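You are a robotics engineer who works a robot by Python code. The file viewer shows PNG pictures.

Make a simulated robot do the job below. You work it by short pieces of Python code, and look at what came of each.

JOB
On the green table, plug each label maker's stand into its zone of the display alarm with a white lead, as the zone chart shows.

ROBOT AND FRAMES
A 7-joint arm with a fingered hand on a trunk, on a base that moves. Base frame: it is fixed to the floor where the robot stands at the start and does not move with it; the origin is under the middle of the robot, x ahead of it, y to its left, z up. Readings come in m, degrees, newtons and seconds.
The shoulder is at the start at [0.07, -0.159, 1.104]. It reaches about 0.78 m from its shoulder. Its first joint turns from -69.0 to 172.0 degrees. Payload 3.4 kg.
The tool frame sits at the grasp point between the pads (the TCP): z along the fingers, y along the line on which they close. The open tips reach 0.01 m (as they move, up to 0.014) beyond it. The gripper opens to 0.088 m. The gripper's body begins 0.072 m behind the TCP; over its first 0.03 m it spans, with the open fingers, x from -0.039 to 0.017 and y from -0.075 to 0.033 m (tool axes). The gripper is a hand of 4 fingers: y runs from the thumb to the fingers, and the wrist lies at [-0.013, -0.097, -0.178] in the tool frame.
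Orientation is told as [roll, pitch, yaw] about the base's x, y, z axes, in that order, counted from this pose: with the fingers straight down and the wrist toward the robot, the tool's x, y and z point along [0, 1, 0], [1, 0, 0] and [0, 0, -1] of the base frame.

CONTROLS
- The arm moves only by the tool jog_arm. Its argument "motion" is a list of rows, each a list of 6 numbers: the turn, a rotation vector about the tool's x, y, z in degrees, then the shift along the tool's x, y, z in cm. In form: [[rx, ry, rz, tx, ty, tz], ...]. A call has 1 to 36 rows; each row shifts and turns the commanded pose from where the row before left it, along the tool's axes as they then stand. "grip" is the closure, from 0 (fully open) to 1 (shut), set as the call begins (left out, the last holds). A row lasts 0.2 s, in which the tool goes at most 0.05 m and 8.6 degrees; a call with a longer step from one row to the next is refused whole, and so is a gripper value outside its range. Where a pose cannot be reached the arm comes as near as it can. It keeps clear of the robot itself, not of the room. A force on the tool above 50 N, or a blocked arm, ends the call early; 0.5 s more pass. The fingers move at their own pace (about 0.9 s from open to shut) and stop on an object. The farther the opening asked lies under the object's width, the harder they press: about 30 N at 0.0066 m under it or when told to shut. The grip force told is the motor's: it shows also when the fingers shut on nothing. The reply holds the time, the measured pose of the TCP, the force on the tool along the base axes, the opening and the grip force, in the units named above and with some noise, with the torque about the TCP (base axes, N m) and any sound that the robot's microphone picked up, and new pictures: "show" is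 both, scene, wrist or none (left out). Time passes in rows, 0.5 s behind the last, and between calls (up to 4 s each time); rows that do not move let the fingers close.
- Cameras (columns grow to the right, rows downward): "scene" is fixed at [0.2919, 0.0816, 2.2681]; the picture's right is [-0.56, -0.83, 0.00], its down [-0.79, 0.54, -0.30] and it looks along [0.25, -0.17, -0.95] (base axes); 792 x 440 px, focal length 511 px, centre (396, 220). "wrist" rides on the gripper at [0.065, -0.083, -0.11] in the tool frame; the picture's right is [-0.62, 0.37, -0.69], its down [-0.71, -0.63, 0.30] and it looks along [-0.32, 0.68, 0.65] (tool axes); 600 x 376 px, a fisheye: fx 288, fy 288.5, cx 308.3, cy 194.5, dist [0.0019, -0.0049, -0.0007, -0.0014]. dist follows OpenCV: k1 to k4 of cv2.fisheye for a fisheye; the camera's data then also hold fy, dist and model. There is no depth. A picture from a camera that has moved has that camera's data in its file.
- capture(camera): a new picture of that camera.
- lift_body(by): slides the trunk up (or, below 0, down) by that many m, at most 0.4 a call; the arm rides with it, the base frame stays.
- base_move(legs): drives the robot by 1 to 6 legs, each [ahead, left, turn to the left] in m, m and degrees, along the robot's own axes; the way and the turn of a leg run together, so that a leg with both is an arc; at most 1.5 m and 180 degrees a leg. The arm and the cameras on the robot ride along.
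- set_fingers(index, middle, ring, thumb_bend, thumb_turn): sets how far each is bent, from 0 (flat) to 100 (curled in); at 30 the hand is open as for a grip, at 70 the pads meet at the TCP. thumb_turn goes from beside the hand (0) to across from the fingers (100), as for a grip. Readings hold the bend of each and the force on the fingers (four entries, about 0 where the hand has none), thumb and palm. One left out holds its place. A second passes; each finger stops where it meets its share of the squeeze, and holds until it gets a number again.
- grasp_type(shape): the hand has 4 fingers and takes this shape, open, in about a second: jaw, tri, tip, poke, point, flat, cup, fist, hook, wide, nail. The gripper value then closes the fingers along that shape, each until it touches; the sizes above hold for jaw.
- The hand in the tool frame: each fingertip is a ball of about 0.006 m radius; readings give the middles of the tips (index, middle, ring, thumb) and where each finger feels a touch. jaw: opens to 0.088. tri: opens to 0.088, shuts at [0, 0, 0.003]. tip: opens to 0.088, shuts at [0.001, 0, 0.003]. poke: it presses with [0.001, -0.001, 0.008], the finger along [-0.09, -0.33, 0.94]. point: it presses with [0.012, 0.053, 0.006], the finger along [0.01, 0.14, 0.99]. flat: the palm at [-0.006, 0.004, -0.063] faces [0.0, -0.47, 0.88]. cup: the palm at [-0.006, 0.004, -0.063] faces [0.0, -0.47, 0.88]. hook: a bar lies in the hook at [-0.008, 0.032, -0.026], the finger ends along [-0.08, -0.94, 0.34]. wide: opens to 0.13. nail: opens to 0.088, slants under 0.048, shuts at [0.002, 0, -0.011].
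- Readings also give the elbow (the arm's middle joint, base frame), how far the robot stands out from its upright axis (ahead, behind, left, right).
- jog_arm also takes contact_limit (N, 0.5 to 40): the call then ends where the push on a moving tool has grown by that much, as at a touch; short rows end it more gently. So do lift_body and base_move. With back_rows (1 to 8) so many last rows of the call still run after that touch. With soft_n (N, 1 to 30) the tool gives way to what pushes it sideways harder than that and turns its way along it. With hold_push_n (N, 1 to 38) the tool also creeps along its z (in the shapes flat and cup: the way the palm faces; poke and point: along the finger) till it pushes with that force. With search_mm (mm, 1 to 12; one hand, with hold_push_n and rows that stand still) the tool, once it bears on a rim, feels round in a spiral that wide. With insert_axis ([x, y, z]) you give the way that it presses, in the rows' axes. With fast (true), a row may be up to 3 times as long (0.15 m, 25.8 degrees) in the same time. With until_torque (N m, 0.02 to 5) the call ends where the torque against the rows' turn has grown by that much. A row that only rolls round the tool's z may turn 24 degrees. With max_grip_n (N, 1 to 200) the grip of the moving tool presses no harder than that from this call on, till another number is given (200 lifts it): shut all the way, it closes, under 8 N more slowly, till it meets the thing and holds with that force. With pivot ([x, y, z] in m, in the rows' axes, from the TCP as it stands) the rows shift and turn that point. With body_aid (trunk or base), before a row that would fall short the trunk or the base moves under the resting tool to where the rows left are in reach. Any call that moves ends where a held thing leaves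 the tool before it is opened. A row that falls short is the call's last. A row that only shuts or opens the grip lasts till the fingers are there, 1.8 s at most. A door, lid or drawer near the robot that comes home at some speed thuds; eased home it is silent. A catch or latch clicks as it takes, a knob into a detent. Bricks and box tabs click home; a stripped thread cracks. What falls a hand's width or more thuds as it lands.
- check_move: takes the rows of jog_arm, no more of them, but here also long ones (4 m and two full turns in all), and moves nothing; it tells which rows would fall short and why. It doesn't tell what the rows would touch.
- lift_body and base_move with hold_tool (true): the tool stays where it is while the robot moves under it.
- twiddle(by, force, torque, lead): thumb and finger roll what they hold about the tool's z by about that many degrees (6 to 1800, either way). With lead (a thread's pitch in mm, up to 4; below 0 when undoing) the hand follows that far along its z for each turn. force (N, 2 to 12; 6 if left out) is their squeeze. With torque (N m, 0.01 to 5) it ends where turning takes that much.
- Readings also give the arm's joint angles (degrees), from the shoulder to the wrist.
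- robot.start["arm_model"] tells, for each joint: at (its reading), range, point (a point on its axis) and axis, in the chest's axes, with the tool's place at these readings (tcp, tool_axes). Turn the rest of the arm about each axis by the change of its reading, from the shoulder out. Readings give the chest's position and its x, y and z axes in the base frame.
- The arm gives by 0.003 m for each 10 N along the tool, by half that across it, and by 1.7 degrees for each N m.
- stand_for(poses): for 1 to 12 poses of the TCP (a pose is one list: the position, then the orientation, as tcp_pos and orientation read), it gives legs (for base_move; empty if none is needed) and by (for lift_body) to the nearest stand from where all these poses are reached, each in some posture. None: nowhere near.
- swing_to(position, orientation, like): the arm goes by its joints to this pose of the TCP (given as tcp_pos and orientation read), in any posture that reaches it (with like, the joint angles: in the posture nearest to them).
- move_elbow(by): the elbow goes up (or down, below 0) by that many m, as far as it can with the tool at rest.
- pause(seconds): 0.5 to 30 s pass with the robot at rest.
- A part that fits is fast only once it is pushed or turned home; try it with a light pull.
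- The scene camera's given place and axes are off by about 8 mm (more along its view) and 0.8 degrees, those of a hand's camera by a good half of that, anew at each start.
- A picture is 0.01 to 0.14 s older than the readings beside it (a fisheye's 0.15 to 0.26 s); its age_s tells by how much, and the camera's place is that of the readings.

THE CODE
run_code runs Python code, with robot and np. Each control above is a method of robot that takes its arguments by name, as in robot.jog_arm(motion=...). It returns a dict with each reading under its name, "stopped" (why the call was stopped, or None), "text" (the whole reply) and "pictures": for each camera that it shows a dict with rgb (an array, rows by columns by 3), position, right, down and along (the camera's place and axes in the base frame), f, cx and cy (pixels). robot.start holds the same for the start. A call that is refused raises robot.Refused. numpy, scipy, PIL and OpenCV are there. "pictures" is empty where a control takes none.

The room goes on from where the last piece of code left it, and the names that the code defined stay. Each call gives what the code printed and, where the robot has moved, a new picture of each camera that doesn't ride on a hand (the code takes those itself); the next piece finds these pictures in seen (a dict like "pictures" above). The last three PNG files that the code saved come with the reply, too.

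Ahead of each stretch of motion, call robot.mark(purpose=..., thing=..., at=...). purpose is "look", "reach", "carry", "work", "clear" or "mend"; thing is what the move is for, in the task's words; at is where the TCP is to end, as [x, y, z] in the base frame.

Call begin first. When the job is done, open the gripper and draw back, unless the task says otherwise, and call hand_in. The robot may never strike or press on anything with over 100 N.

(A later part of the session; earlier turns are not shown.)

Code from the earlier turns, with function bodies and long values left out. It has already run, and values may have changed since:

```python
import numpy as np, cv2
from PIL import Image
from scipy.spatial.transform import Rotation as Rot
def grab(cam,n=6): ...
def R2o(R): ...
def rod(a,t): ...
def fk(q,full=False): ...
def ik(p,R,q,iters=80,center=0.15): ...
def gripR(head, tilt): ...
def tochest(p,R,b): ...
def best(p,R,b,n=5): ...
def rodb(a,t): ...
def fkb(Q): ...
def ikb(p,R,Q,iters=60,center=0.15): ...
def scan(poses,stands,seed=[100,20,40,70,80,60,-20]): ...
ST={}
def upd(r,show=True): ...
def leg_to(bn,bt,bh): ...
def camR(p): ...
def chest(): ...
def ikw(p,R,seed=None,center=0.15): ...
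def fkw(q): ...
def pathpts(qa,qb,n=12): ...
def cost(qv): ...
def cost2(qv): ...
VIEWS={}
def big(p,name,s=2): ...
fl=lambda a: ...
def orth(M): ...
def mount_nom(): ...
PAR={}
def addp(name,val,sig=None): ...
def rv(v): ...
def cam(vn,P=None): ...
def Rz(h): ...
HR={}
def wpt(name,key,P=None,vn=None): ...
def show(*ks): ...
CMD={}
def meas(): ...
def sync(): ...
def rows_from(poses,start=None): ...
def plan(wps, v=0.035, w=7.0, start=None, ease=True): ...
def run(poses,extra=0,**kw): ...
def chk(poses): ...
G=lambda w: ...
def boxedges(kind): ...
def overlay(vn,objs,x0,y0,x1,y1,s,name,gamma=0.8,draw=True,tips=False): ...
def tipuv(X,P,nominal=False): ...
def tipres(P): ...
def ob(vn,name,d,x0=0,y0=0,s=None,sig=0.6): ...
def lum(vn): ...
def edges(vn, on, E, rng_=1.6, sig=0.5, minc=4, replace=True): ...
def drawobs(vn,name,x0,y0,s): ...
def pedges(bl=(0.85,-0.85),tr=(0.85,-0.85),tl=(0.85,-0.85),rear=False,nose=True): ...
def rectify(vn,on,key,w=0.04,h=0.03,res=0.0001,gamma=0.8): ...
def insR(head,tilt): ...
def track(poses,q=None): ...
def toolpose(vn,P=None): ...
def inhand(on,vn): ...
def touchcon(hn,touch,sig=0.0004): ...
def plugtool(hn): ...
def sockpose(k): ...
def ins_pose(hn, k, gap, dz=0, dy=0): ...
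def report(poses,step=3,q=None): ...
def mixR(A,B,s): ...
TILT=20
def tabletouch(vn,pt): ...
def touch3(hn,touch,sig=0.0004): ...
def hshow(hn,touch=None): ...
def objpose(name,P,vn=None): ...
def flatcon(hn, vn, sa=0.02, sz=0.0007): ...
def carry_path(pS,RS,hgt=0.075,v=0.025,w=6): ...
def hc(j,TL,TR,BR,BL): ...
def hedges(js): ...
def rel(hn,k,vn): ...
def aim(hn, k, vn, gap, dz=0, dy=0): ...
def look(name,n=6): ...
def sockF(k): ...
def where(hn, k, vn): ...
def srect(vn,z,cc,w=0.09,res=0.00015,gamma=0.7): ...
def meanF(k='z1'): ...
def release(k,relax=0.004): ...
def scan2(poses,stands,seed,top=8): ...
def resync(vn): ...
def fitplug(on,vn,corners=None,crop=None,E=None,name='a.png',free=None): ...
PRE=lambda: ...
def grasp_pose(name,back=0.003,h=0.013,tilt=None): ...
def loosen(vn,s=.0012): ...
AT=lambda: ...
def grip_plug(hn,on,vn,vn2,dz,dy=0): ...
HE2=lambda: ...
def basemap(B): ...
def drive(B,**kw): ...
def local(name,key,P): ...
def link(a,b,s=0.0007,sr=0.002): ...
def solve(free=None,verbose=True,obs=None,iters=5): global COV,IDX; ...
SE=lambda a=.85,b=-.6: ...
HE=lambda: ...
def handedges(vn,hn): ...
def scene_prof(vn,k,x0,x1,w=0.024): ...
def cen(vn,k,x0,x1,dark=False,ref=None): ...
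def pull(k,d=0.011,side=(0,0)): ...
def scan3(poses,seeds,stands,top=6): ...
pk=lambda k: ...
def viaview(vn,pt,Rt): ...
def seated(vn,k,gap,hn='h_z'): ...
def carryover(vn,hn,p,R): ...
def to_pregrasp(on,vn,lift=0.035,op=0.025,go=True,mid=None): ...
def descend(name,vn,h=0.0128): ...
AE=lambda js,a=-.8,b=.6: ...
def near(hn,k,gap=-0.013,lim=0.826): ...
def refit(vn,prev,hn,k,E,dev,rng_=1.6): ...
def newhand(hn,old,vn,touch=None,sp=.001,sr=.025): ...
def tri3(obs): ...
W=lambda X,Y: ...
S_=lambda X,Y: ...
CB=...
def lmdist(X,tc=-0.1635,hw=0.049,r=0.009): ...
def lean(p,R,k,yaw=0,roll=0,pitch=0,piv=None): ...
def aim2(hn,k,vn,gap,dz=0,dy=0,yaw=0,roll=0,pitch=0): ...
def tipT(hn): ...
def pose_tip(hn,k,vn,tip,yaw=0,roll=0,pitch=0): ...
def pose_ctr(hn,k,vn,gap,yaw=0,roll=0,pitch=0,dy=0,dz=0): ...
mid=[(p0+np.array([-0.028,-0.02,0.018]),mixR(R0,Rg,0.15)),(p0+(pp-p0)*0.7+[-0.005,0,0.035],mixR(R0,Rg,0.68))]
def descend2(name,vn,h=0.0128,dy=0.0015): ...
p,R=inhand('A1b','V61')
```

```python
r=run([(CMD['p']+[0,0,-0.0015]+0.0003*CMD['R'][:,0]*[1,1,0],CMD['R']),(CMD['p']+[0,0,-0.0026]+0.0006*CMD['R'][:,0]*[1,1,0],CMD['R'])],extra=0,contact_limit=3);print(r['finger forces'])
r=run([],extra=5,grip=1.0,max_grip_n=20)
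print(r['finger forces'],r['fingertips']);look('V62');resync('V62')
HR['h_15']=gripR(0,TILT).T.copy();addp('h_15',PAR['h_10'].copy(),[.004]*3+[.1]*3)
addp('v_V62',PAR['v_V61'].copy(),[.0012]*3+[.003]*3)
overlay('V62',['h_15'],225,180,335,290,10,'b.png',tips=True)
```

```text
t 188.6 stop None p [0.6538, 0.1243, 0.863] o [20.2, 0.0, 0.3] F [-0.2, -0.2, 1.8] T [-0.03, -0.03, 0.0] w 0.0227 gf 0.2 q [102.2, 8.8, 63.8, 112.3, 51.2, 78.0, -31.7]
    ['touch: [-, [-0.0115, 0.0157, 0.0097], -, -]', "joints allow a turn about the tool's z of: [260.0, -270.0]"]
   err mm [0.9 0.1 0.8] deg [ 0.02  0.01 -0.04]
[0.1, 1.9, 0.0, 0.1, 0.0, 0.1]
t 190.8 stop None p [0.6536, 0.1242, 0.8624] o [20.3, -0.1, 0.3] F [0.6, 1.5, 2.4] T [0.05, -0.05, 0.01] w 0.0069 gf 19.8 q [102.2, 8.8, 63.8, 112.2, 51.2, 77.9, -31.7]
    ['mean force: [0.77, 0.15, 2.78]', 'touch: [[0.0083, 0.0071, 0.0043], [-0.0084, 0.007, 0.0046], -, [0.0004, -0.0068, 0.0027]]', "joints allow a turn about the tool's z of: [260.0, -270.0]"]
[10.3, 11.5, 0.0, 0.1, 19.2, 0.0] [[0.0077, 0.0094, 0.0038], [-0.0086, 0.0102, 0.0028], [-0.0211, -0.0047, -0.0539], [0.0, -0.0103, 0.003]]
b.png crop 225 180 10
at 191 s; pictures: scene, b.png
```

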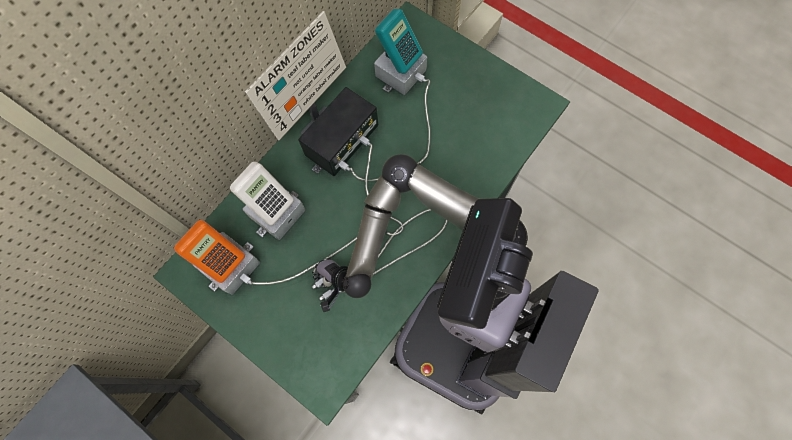

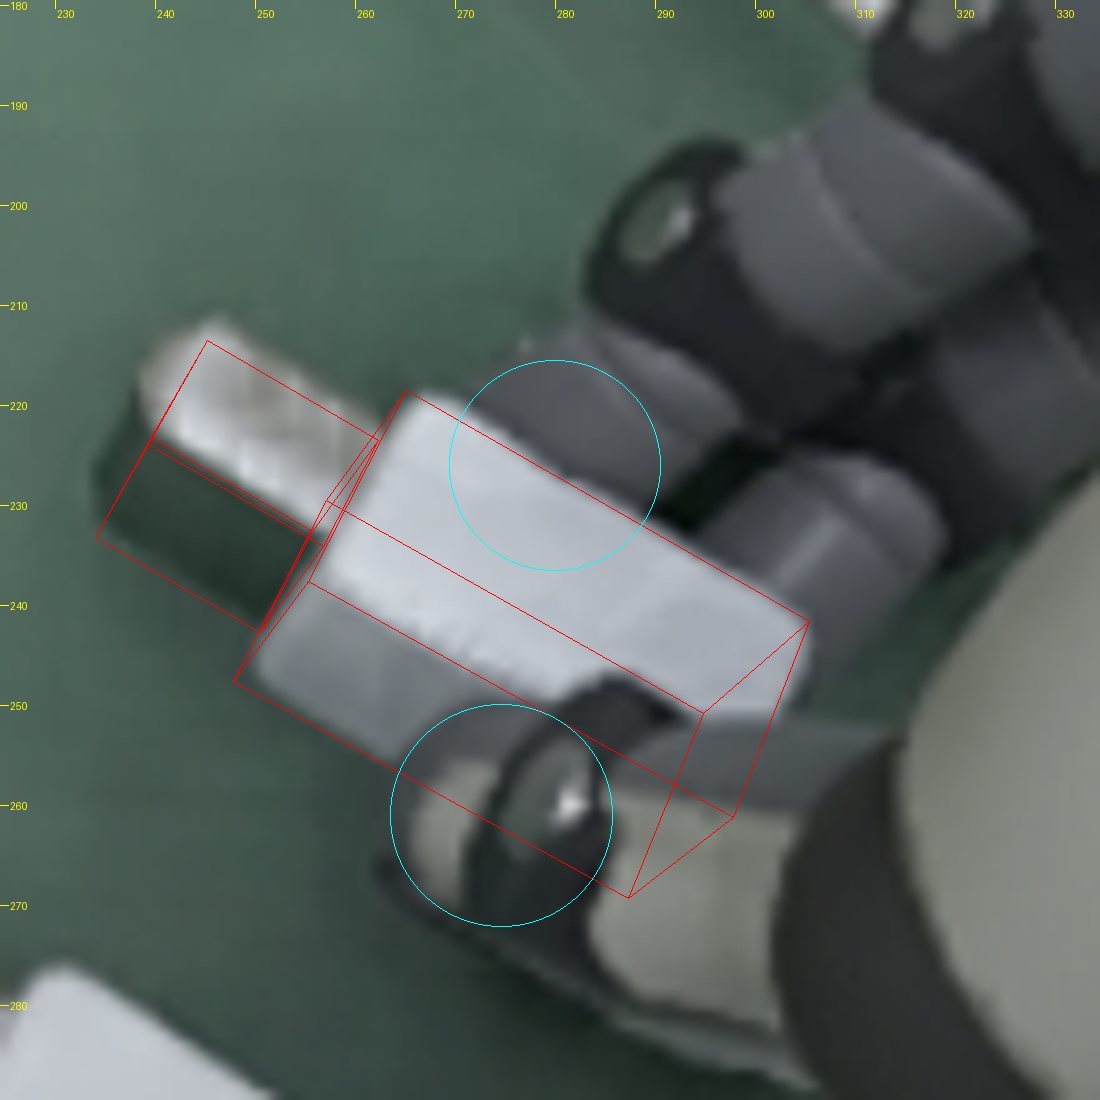

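```python
touch3('h_15',ST['touch']); flatcon('h_15','V62',sz=0.001)
fitplug('h_15','V62',dict(FRT=(415,380),FLT=(322,578),FLB=(245,668),RRT=(818,615)),(225,180,10),HE2(),free=['h_15']); hshow('h_15')
near('h_15','white',lim=0.80)
pS,RS=ins_pose('h_15','white',0.046,0.018);p0,R0=CMD['p'],CMD['R']
ps_=plan([(p0+[0.001,0,0.035],R0),(p0+(pS-p0)*0.28+[0,0.0,0.075],mixR(R0,RS,0.33)),(p0+(pS-p0)*0.72+[0,0.0,0.045],mixR(R0,RS,0.76)),(pS,RS)],v=0.022,w=5.5);report(ps_+plan([ins_pose('h_15','white',-0.018)],start=ps_[-1]),3);chk(ps_+plan([ins_pose('h_15','white',-0.02)],start=ps_[-1]))
print([round(1000*lmdist(p+[0,0,-0.005]+CB@R.T)) for p,R in ps_])
```

```text
V62/h_15:1.1 th_15:1.2 fh_15:0.5
a.png crop 222 200 9
h_15 pos [ 0.0026 -0.0002  0.005 ] rot (roll,pitch,yaw) [-0.3 -0.4  3.2] contacts in plug [array([ 4.7, -7.6,  2.5]), array([-10.9,  -6.6,  -3.4]), array([-2.5,  6.7,  1.4])]
[ 0.068 -0.093 -0.124] n 0.845 t -0.309 z 0.982
[ 0.01   0.035 -0.04 ] n 0.813 t -0.210 z 0.856
[ 0.017  0.033 -0.075] n 0.807 t -0.245 z 0.858
0 [0.6535 0.1246 0.8708] n0.660 t-0.087 hand zmin 0.062 nmax 0.691 [104.   9.  64. 113.  52.  78. -32.] 0.0 elb [ 0.69 -0.17  1.16]
3 [0.658  0.1235 0.9152] n0.663 t-0.089 hand zmin 0.102 nmax 0.697 [109.  14.  68. 115.  61.  75. -31.] 0.0 elb [ 0.69 -0.2   1.19]
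6 [0.6736 0.1172 0.9426] n0.676 t-0.100 hand zmin 0.119 nmax 0.712 [110.  22.  71. 115.  69.  69. -28.] 0.0 elb [ 0.7  -0.24  1.19]
9 [0.691  0.1103 0.9501] n0.691 t-0.112 hand zmin 0.115 nmax 0.726 [108.  30.  73. 115.  73.  62. -24.] 0.0 elb [ 0.71 -0.27  1.18]
12 [0.7082 0.1037 0.9484] n0.705 t-0.124 hand zmin 0.100 nmax 0.736 [105.  37.  73. 114.  77.  54. -19.] 0.0 elb [ 0.71 -0.31  1.16]
15 [0.7266 0.0967 0.9447] n0.720 t-0.136 hand zmin 0.083 nmax 0.742 [101.  43.  74. 113.  81.  46. -15.] 0.0 elb [ 0.71 -0.33  1.14]
18 [0.7459 0.0894 0.9383] n0.736 t-0.149 hand zmin 0.066 nmax 0.765 [ 96.  47.  75. 111.  86.  37. -12.] 0.0 elb [ 0.71 -0.35  1.12]
21 [0.7664 0.0816 0.9182] n0.753 t-0.163 hand zmin 0.036 nmax 0.782 [ 89.  51.  76. 108.  93.  27. -12.] 0.0 elb [ 0.71 -0.37  1.1 ]
24 [0.8047 0.0884 0.9   ] n0.792 t-0.169 hand zmin 0.015 nmax 0.818 [ 82.  48.  80.  98. 106.  26. -25.] 0.0 elb [ 0.71 -0.36  1.08]
25 [0.8351 0.0983 0.891 ] n0.824 t-0.169 hand zmin 0.006 nmax 0.850 [ 78.  44.  85.  88. 112.  29. -35.] 0.0 elb [ 0.71 -0.34  1.06]
26 every row is in reach
fingertips at the last pose, as now bent (base frame): [[0.845, 0.102, 0.88], [0.829, 0.102, 0.88], [0.815, 0.045, 0.898], [0.838, 0.102, 0.901]]
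[261, 265, 264, 259, 252, 246, 238, 229, 218, 207, 196, 185, 174, 162, 151, 139, 128, 119, 111, 105, 101, 99, 100, 101]
at 191 s; pictures: scene, a.png
```

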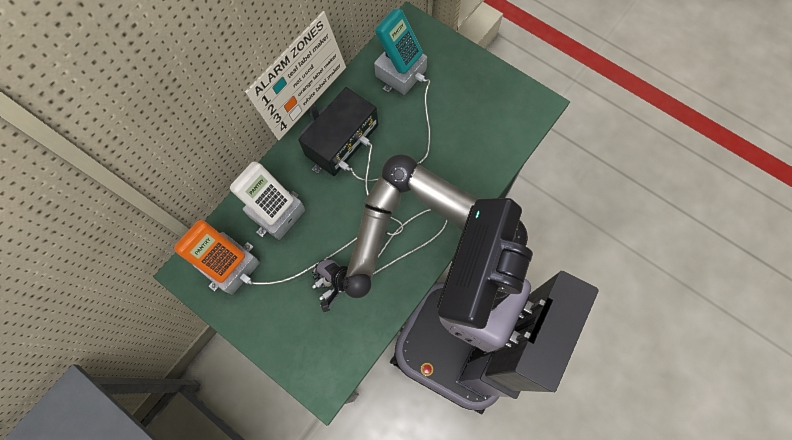

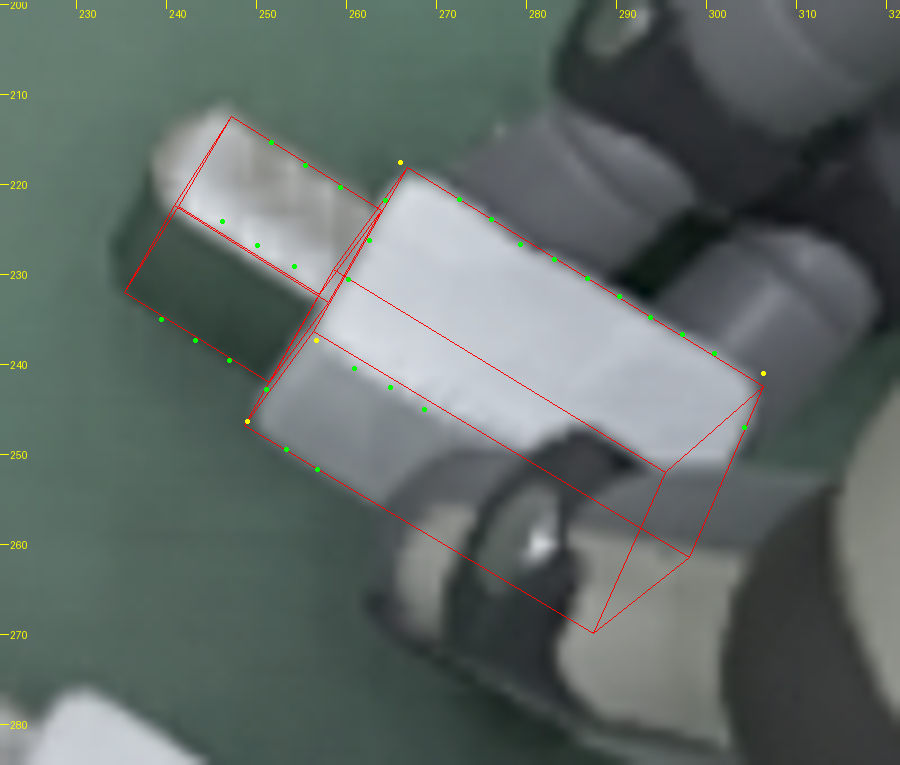

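```python
robot.mark(purpose='carry',thing="plug of the third white lead to the white label maker's stand",at=fl(ins_pose('h_15','white',-0.013)[0]))
r=run(ps_,extra=2);print(r['finger forces'],r['touch'],r['elbow'])
look('V63');resync('V63');big(VIEWS['V63'],'b.png')
addp('v_V63',PAR['v_V52'].copy(),[.005]*3+[.003]*3);loosen('V63',.005)
overlay('V63',['white','h_15'],150,120,320,280,6,'a.png',gamma=0.7)
```

```text
t 196.2 stop None p [0.7744, 0.0773, 0.9092] o [-75.9, 86.8, -167.6] F [0.3, -0.4, -0.5] T [-0.01, -0.02, 0.0] w 0.0069 gf 14.2 q [77.0, 52.2, 87.8, 107.0, 90.9, 29.0, -11.7]
    ['mean force: [0.0, 0.15, -0.32]', 'touch: [[0.0062, 0.0071, 0.0037], [-0.007, 0.0065, 0.002], -, [0.0016, -0.0073, 0.0029]]', "joints allow a turn about the tool's z of: [150.0, -360.0]"]
   err mm [ 0.2 -1.3  0.2] deg [ 0.04 -0.02 -0.01]
[8.3, 5.9, 0.0, 0.0, 14.2, 0.1] [[0.0062, 0.0071, 0.0037], [-0.007, 0.0065, 0.002], None, [0.0016, -0.0073, 0.0029]] [0.7025, -0.3795, 1.0646]
a.png crop 150 120 6
at 196 s; pictures: scene, b.png, a.png
```

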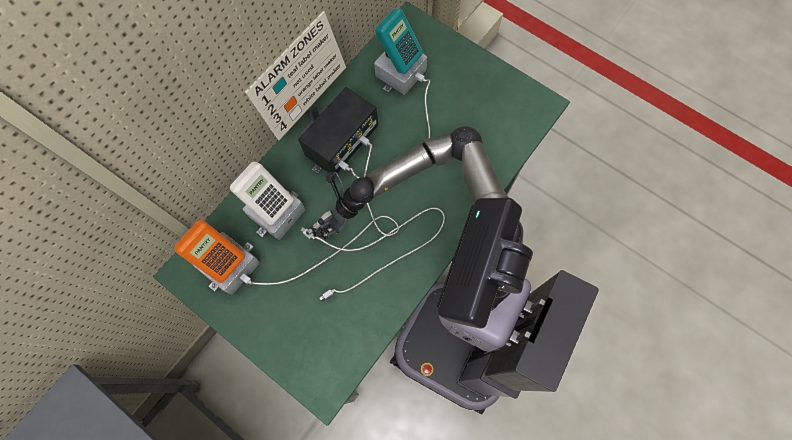

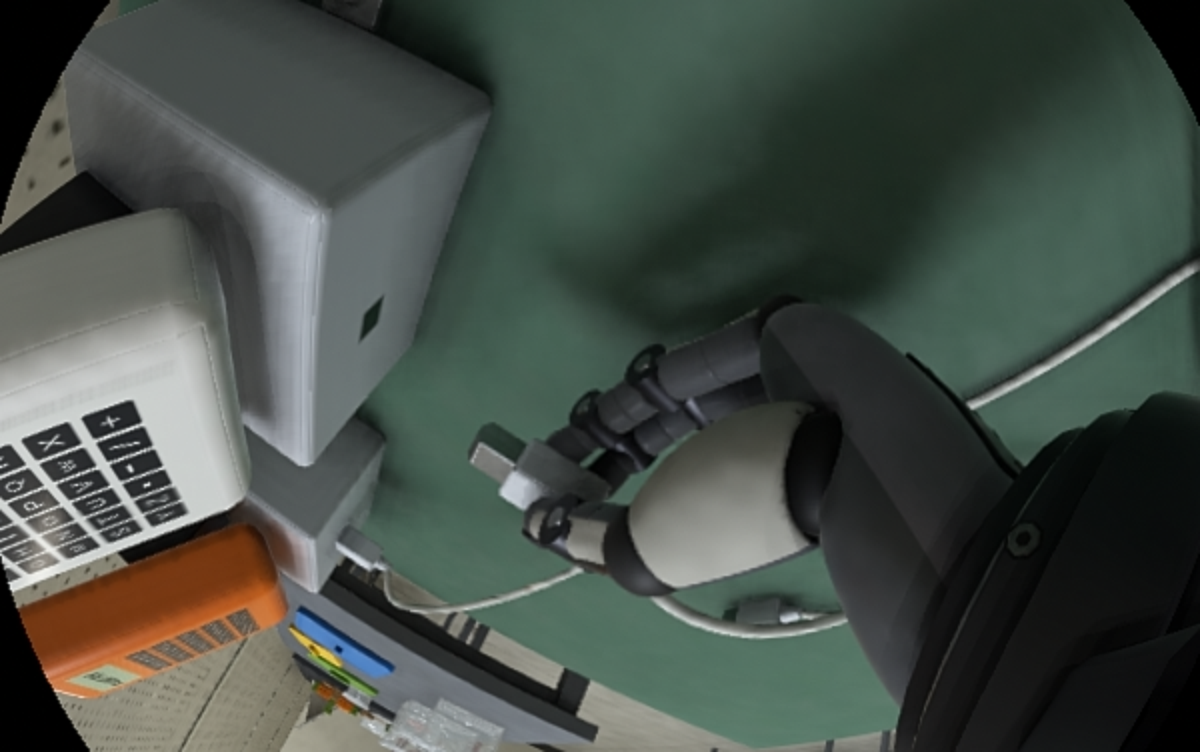

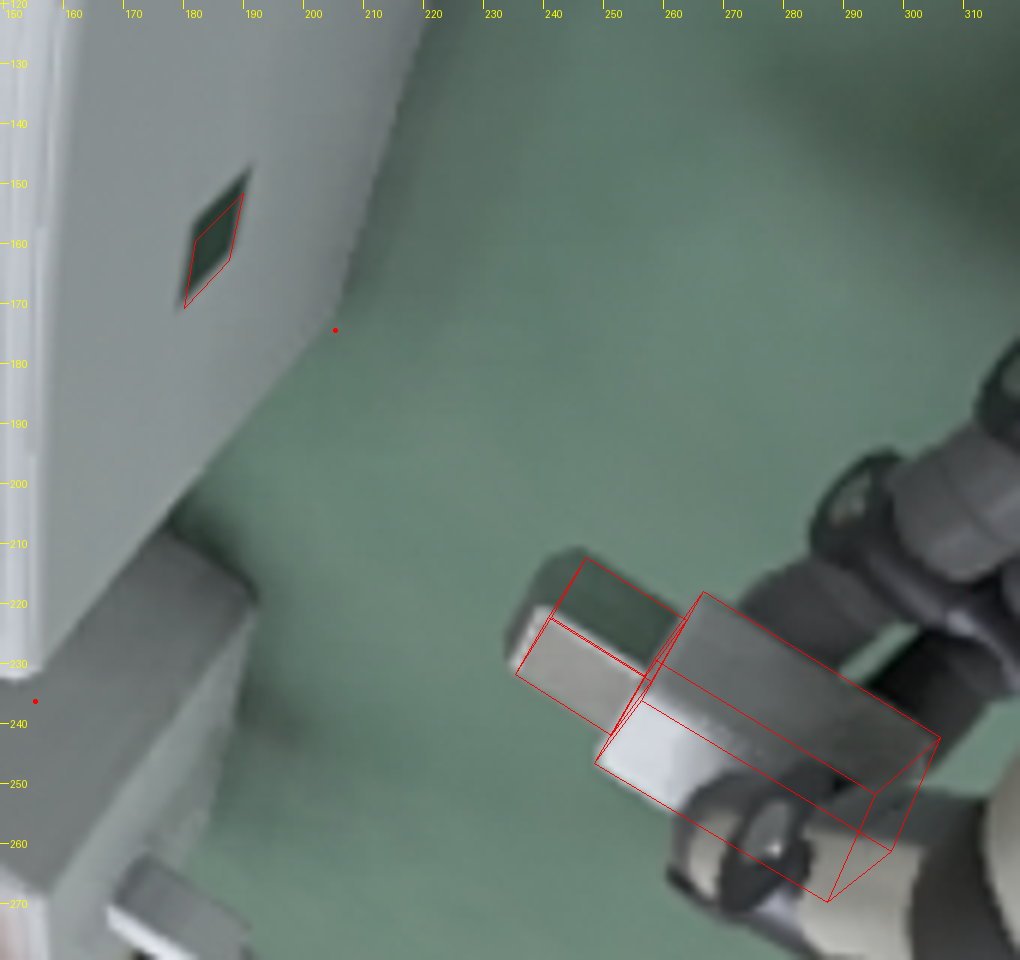

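```python
ob('V63','white',hc(0,(177,314),(194,222),(254,162),(232,252)),150,120,6,0.8)
solve(['v_V63'],verbose=False)
for it in range(3):
    edges('V63','white',SE(.85,-.3),rng_=2.0);solve(['v_V63','white'],verbose=it==2)
print(PAR['white'],PAR['v_V63'])
newhand('h_16','h_15','V63',sp=.0008,sr=.02)
rel('h_16','white','V63')
overlay('V63',['white','h_16'],150,100,320,280,6,'a.png',gamma=0.7);drawobs('V63','a.png',150,100,6)
VIEWS['S27']=grab('scene',10);s,Rs=sockpose('white')
im=np.hstack([srect('S27',s[2]+0.013,s-0.05*Rs[:,0],w=0.12,res=0.0002),srect('S20',s[2],s-0.05*Rs[:,0],w=0.12,res=0.0002)]);Image.fromarray(im).save('c.png')
print('socket',cen('S20','white',-0.002,0.002,dark=True),cen('S27','white',-0.002,0.002,dark=True))
```

```text
W1/white:0.3 S0/white:0.4 V63/white:0.4
[0.8454 0.1056 0.3101] [-0.0006  0.0012 -0.0047  0.0006 -0.0004  0.0004]
V63/h_16:0.9 th_16:1.3
h_16 pos [ 0.003  -0.0006  0.0045] rot (roll,pitch,yaw) [ 0.4 -0.5  2.4] contacts in plug [array([ 2.4, -7.8,  1.9]), array([-10.6,  -6.7,  -0.9]), array([-1.6,  6.8,  1. ])]
tip in socket frame mm [-46.16  -0.1   14.59] rot [0.8 0.8 0. ]
a.png crop 150 100 6
socket -0.36 -0.4
at 196 s; pictures: a.png, c.png
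```

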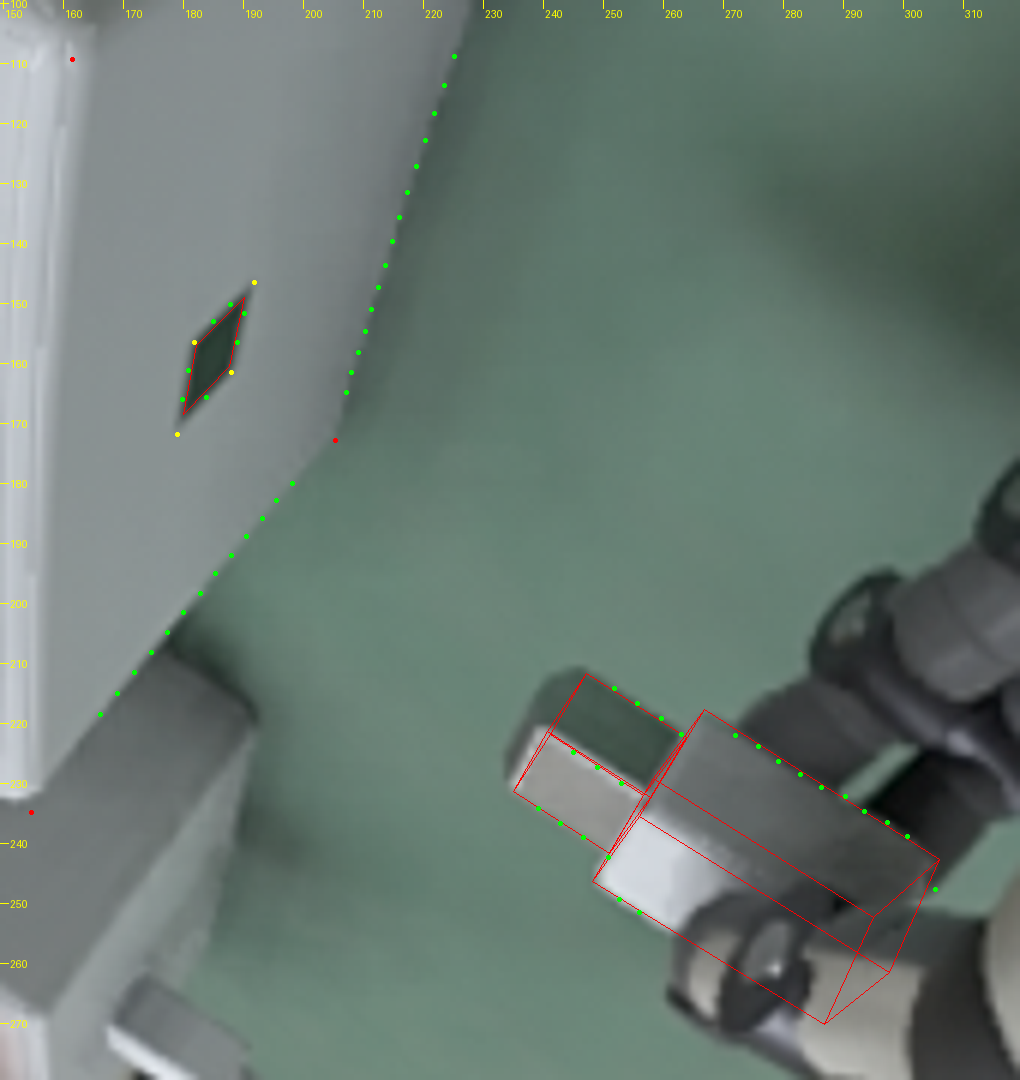

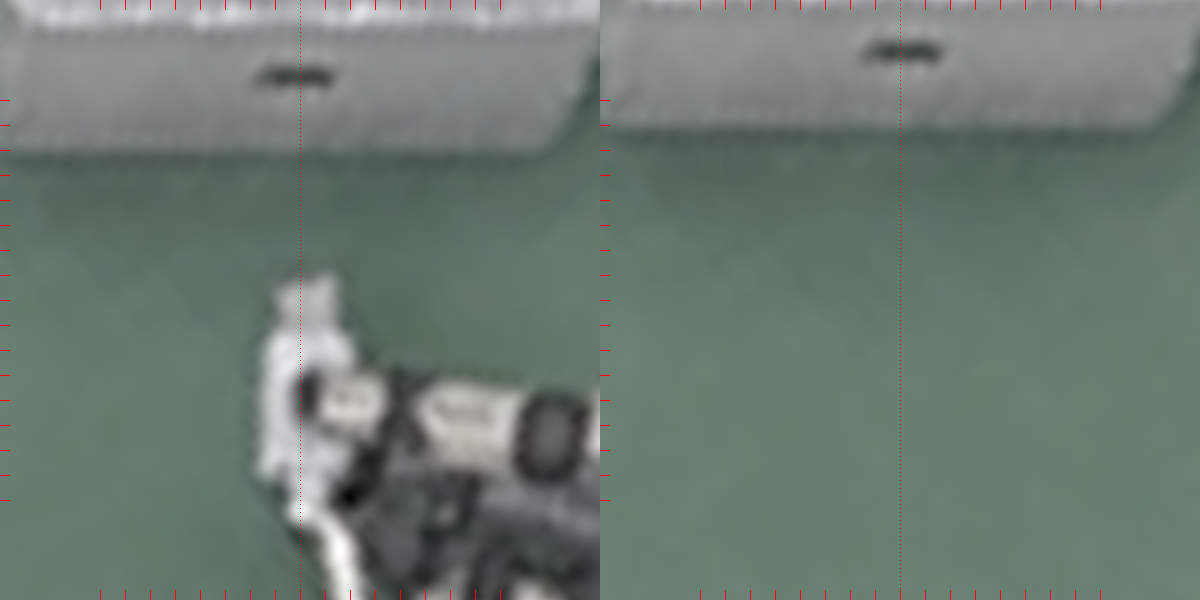

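```python
pa,Ra=aim2('h_16','white','V63',0.009,0,0.0002,0,-0.3)
pm,Rm=aim2('h_16','white','V63',0.024,0.0015,0,0,-0.3)
ps_=plan([(pm,mixR(CMD['R'],Ra,0.8)),(pa,Ra)],v=0.005,w=2)
r=run(ps_,extra=2,contact_limit=3);print(r['finger forces'],r['touch'])
look('V64');resync('V64')
addp('v_V64',PAR['v_V63'].copy(),[.005]*3+[.003]*3);loosen('V64',.005);link('V63','V64')
newhand('h_17','h_16','V64',sp=.001,sr=.025)
for it in range(4):
    edges('V64','white',SE(.85,-.3),rng_=2.5 if it==0 else 1.6);solve(['v_V64','v_V63'],verbose=it==3)
print(PAR['v_V64'],PAR['v_V63']);rel('h_17','white','V64')
overlay('V64',['white','h_17'],205,180,315,280,9,'a.png',gamma=0.7);drawobs('V64','a.png',205,180,9)
overlay('V64',['white','h_17'],205,180,315,280,9,'b.png',gamma=0.7,draw=False)
VIEWS['S28']=grab('scene',10)
im=np.hstack([srect('S28',s[2],s-0.02*Rs[:,0]),srect('S20',s[2],s-0.02*Rs[:,0])]);Image.fromarray(im).save('c.png')
for a,b in((-0.019,-0.013),(-0.029,-0.024)): print(a,b,cen('S28','white',a,b,ref='S20'))
```

```text
t 199.0 stop None p [0.8089, 0.0896, 0.8953] o [-52.7, 87.5, -144.2] F [0.1, 0.1, 0.2] T [-0.02, -0.02, 0.01] w 0.0079 gf 13.9 q [73.5, 47.2, 91.4, 96.0, 97.3, 31.3, -22.7]
    ['mean force: [0.37, 0.05, -0.44]', 'touch: [[0.0078, 0.0069, 0.0035], [-0.0073, 0.0074, 0.0028], -, [0.0012, -0.0066, 0.003]]', "joints allow a turn about the tool's z of: [160.0, -360.0]"]
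   err mm [-0.7  0.1  0. ] deg [-0.03 -0.02  0.22]
[8.1, 5.8, 0.1, 0.1, 13.8, 0.0] [[0.0078, 0.0069, 0.0035], [-0.0073, 0.0074, 0.0028], None, [0.0012, -0.0066, 0.003]]
V64/h_17:0.9 th_17:1.3
h_17 pos [ 0.0028 -0.0009  0.0046] rot (roll,pitch,yaw) [ 0.6 -0.4  2.9] contacts in plug [array([ 4. , -8. ,  2.8]), array([-10.5,  -7.8,  -1.6]), array([-1.7,  5.8,  0.9])]
V63/white:0.4 V63/h_16:0.9 V64/h_17:0.9 V64/white:0.9 lV63V64:1.1
[ 0.0007  0.0007 -0.005  -0.0006  0.0033 -0.003 ] [-0.0006  0.0011 -0.0044  0.0001  0.0014 -0.0008]
tip in socket frame mm [-8.84  0.5  -0.48] rot [-0.1 -0.4  0.2]
a.png crop 205 180 9
b.png crop 205 180 9
-0.019 -0.013 (array([ 4.8, -6.4]), np.float64(-0.8))
-0.029 -0.024 (array([ 7.4, -9.6]), np.float64(-1.1))
at 199 s; pictures: scene, a.png, b.png, c.png
```

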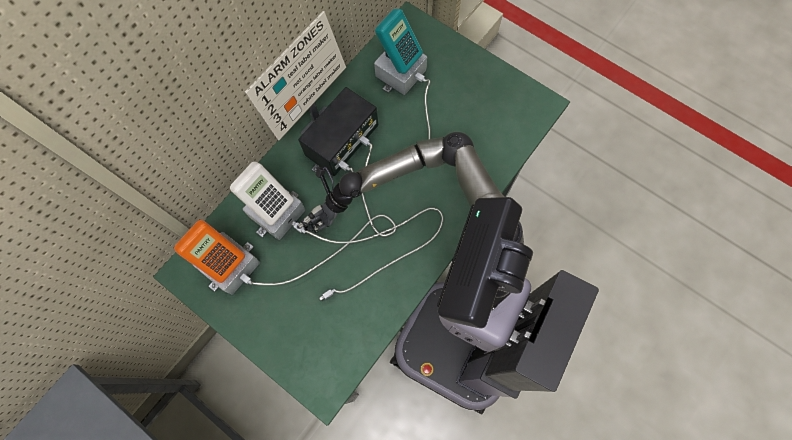

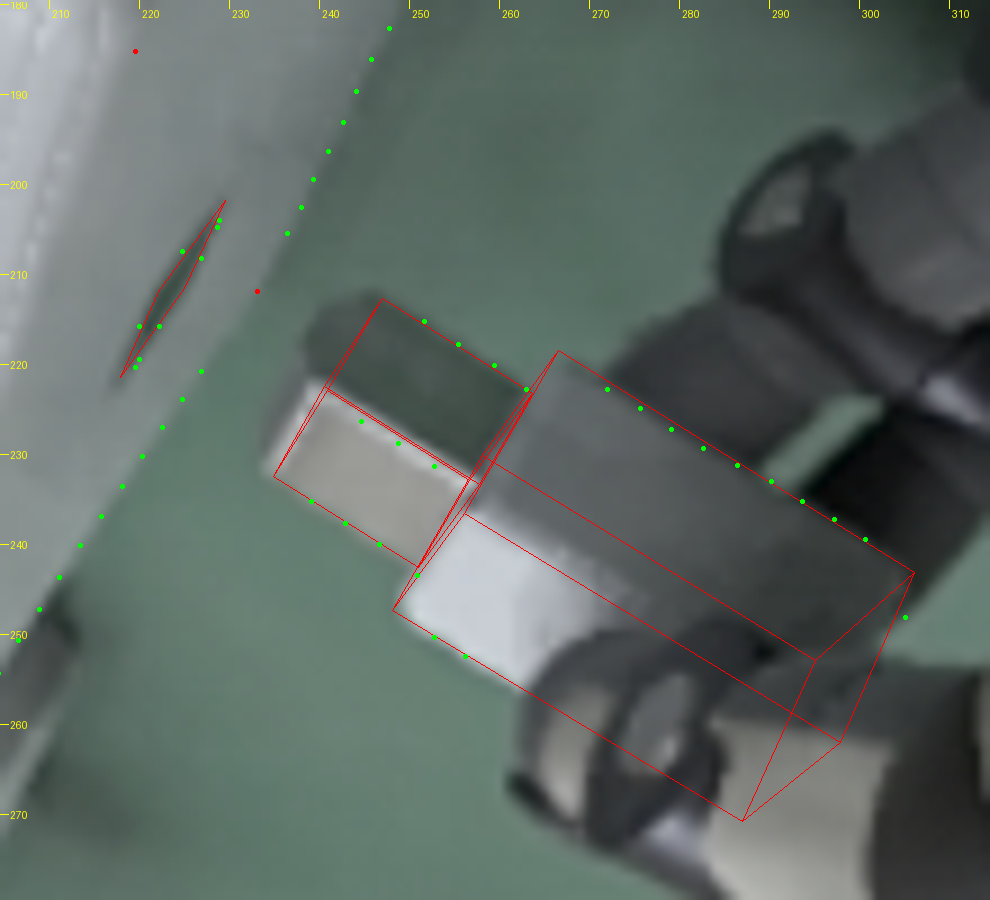

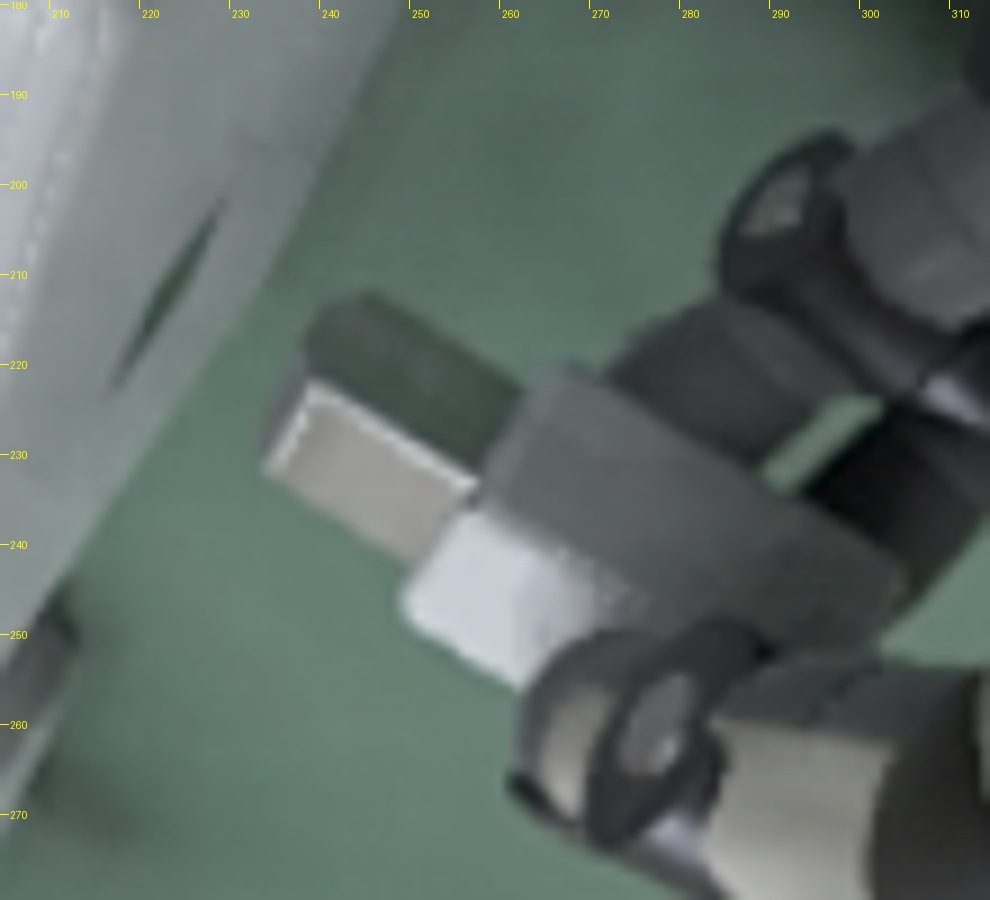

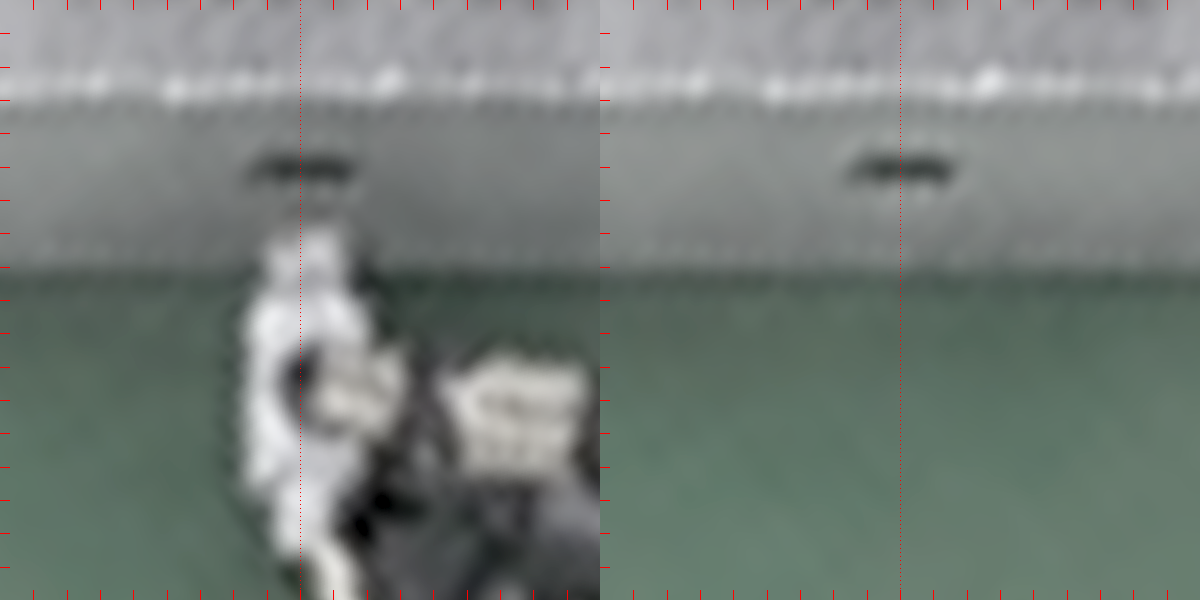

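```python
robot.mark(purpose='work',thing="push the plug into the white label maker's stand",at=fl(CMD['p']+Rs[:,0]*0.022))
p0=CMD['p'].copy();R=CMD['R']
ps_=[(p0+Rs@[0.001*i,0.0,0.0002],R) for i in(2,4,5.5,7,8,9,10,11,12,13,14)]
r=run(ps_,extra=1,contact_limit=5);print(r['finger forces'],r['touch'],sockF('white'),where('h_17','white','V64'))
look('V65');overlay('V65',[],212,185,322,285,9,'a.png',gamma=0.6,draw=False)
VIEWS['S29']=grab('scene',10)
im=np.hstack([srect('S29',s[2],s-0.02*Rs[:,0]),srect('S28',s[2],s-0.02*Rs[:,0])]);Image.fromarray(im).save('c.png')
```

```text
t 202.1 stop None p [0.8219, 0.0928, 0.8948] o [-52.7, 87.5, -144.2] F [-2.0, -1.4, -1.4] T [0.01, 0.02, -0.01] w 0.0077 gf 20.2 q [73.2, 45.7, 92.4, 92.5, 100.0, 32.4, -26.1]
    ['touch: [[0.0078, 0.0055, 0.0034], [-0.0077, 0.0072, 0.0036], -, [-0.0002, -0.008, 0.0035]]', "joints allow a turn about the tool's z of: [160.0, -360.0]"]
   err mm [-0.  -1.7 -0.1] deg [-0.    0.06 -0.02]
[9.1, 7.7, 0.0, 0.0, 16.2, 0.0] [[0.0078, 0.0055, 0.0034], [-0.0077, 0.0072, 0.0036], None, [-0.0002, -0.008, 0.0035]] (array([-2.3, -0.7, -1.4]), array([ 0.02,  0.02, -0.01])) [ 4.6 -1.1 -0.4]
a.png crop 212 185 9
at 202 s; pictures: scene, a.png, c.png
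```

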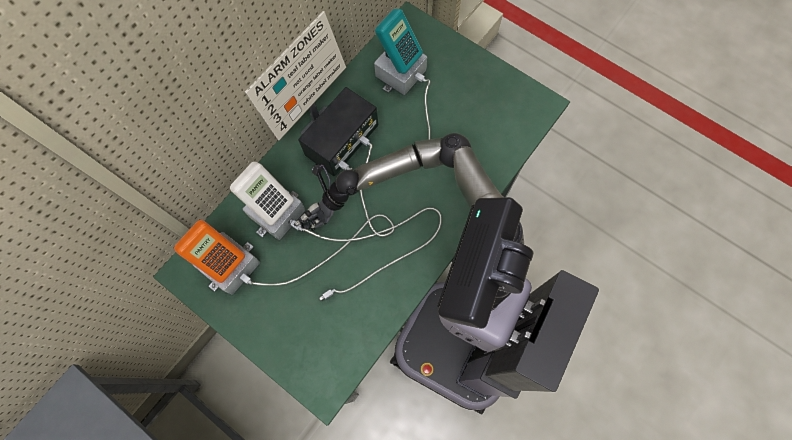

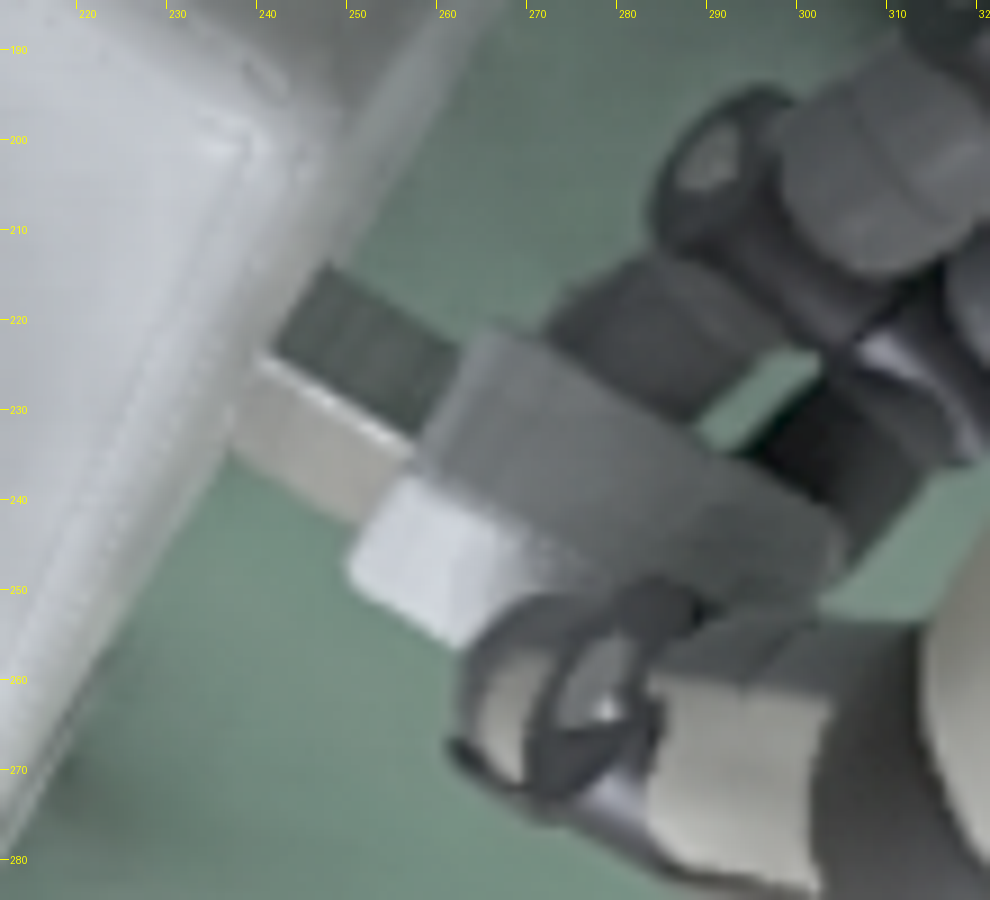

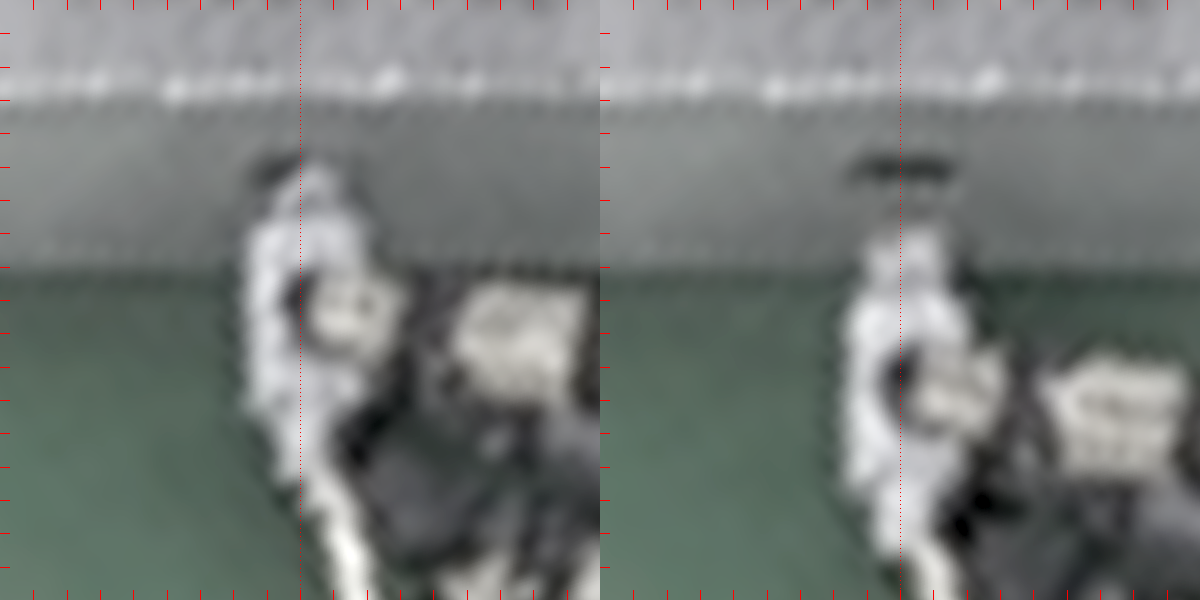

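```python
p0=CMD['p'].copy();R0=CMD['R'].copy()
ps_=[(p0+Rs@[0.001*i,0.00004*i,-0.00002*i],R0) for i in range(1,15)]
r=run(ps_,extra=3,contact_limit=15);print(r['finger forces'],r['touch'],r['fingertips'],sockF('white'),where('h_17','white','V64'))
look('V66');overlay('V66',[],230,190,340,290,8,'a.png',gamma=0.6,draw=False)
VIEWS['S30']=grab('scene',10);so=sockpose('orange')[0]
im=np.hstack([srect('S30',s[2],s-0.02*Rs[:,0]),srect('S30',s[2],so-0.02*Rs[:,0])]);Image.fromarray(im).save('c.png')
```

```text
t 205.6 stop None p [0.8314, 0.0971, 0.8947] o [-51.6, 87.5, -142.9] F [-7.5, -4.1, 0.2] T [-0.02, -0.07, -0.03] w 0.0077 gf 20.0 q [72.7, 43.8, 93.7, 88.4, 102.8, 33.9, -30.1]
    ['mean force: [-8.91, -5.51, 0.64]', 'touch: [[0.0054, 0.0062, 0.0036], [-0.008, 0.0071, 0.0027], -, [-0.0006, -0.0083, 0.0017]]', "joints allow a turn about the tool's z of: [100.0, -210.0]", 'heard: snap']
   err mm [-3.7 -2.2  0.1] deg [-0.04  0.03  0.18]
[10.2, 9.0, 0.1, 0.0, 20.0, 0.1] [[0.0054, 0.0062, 0.0036], [-0.008, 0.0071, 0.0027], None, [-0.0006, -0.0083, 0.0017]] [[0.0049, 0.0097, 0.0031], [-0.0087, 0.0095, 0.0029], [-0.0215, -0.0042, -0.055], [-0.0016, -0.0106, 0.0018]] (array([-8.4, -1.6,  0.2]), array([-0.04, -0.06, -0.03])) [15.   0.2 -0.5]
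a.png crop 230 190 8
at 206 s; pictures: scene, a.png, c.png
```

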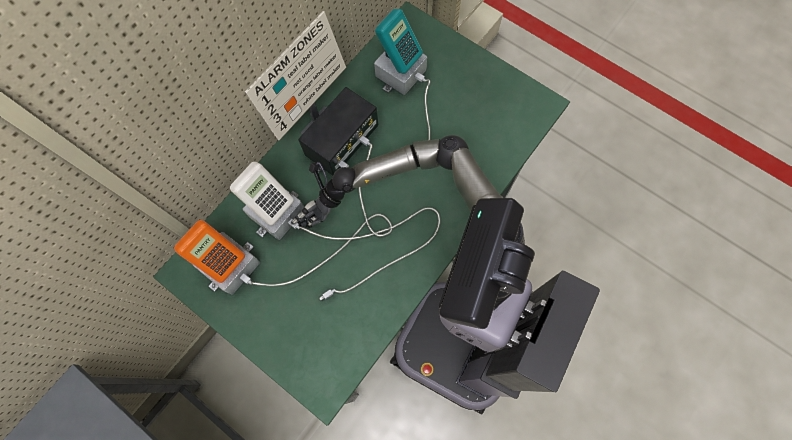

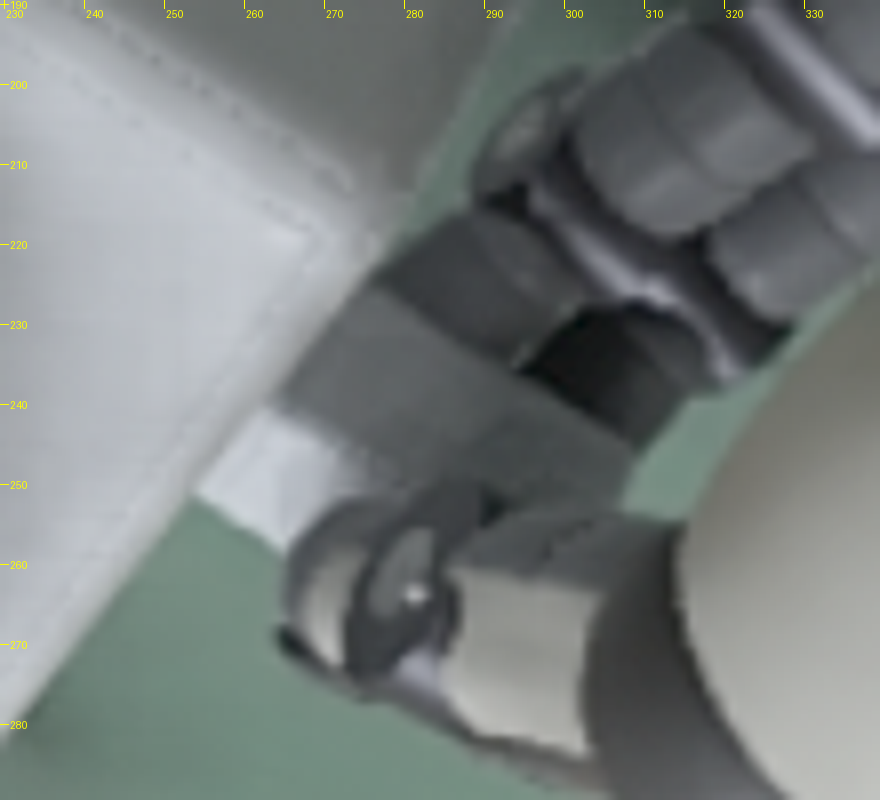

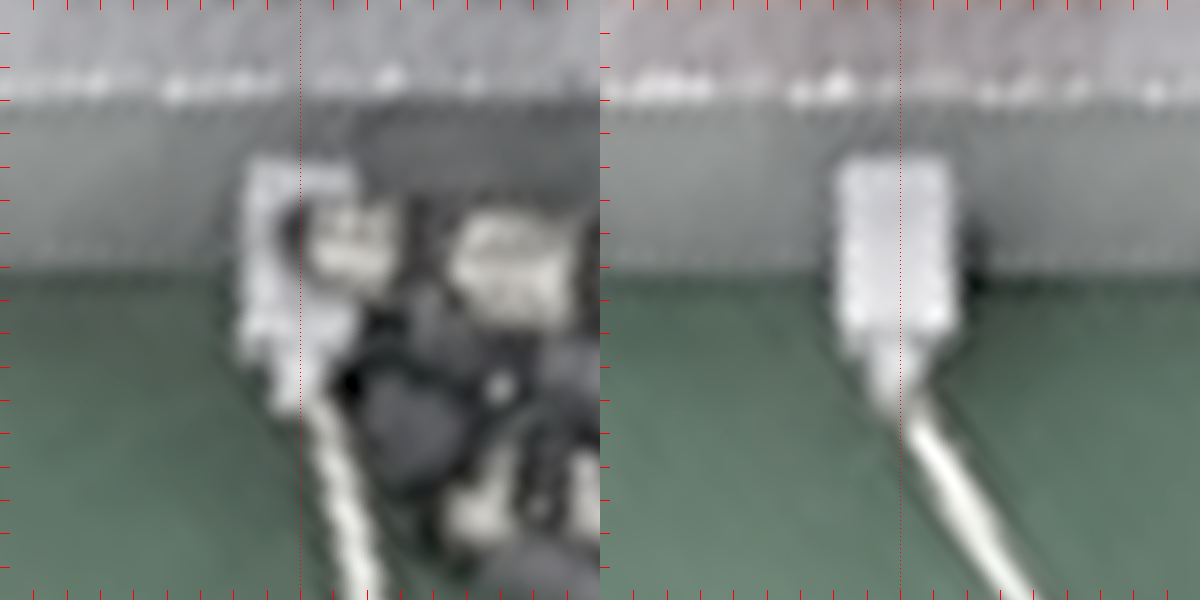

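```python
r=pull('white',0.0095,(-0.0007,0.0));print(where('h_17','white','V64'))
look('V67');overlay('V67',[],230,190,340,290,8,'a.png',gamma=0.6,draw=False)
VIEWS['S31']=grab('scene',10)
im=np.hstack([srect('S31',s[2],s-0.02*Rs[:,0]),srect('S30',s[2],s-0.02*Rs[:,0])]);Image.fromarray(im).save('c.png')
```

```text
t 207.3 stop None p [0.8297, 0.0957, 0.8953] o [-52.2, 87.8, -144.0] F [4.7, 3.7, 2.7] T [0.01, -0.08, 0.01] w 0.0075 gf 19.8 q [73.0, 45.0, 93.0, 90.5, 101.3, 32.8, -28.0]
    ['mean force: [3.47, 2.61, 1.91]', 'touch: [[0.0049, 0.0058, 0.0033], [-0.0083, 0.0055, 0.0033], -, [0.0009, -0.008, 0.0038]]', "joints allow a turn about the tool's z of: [160.0, -360.0]"]
   err mm [ 3.5 -0.   0.7] deg [ 0.16 -0.19 -0.32]
[9.1, 8.1, 0.0, 0.1, 19.4, 0.1] [4.1  1.43 1.91]
[13.  -0.9  0.3]
a.png crop 230 190 8
at 207 s; pictures: scene, a.png, c.png
```

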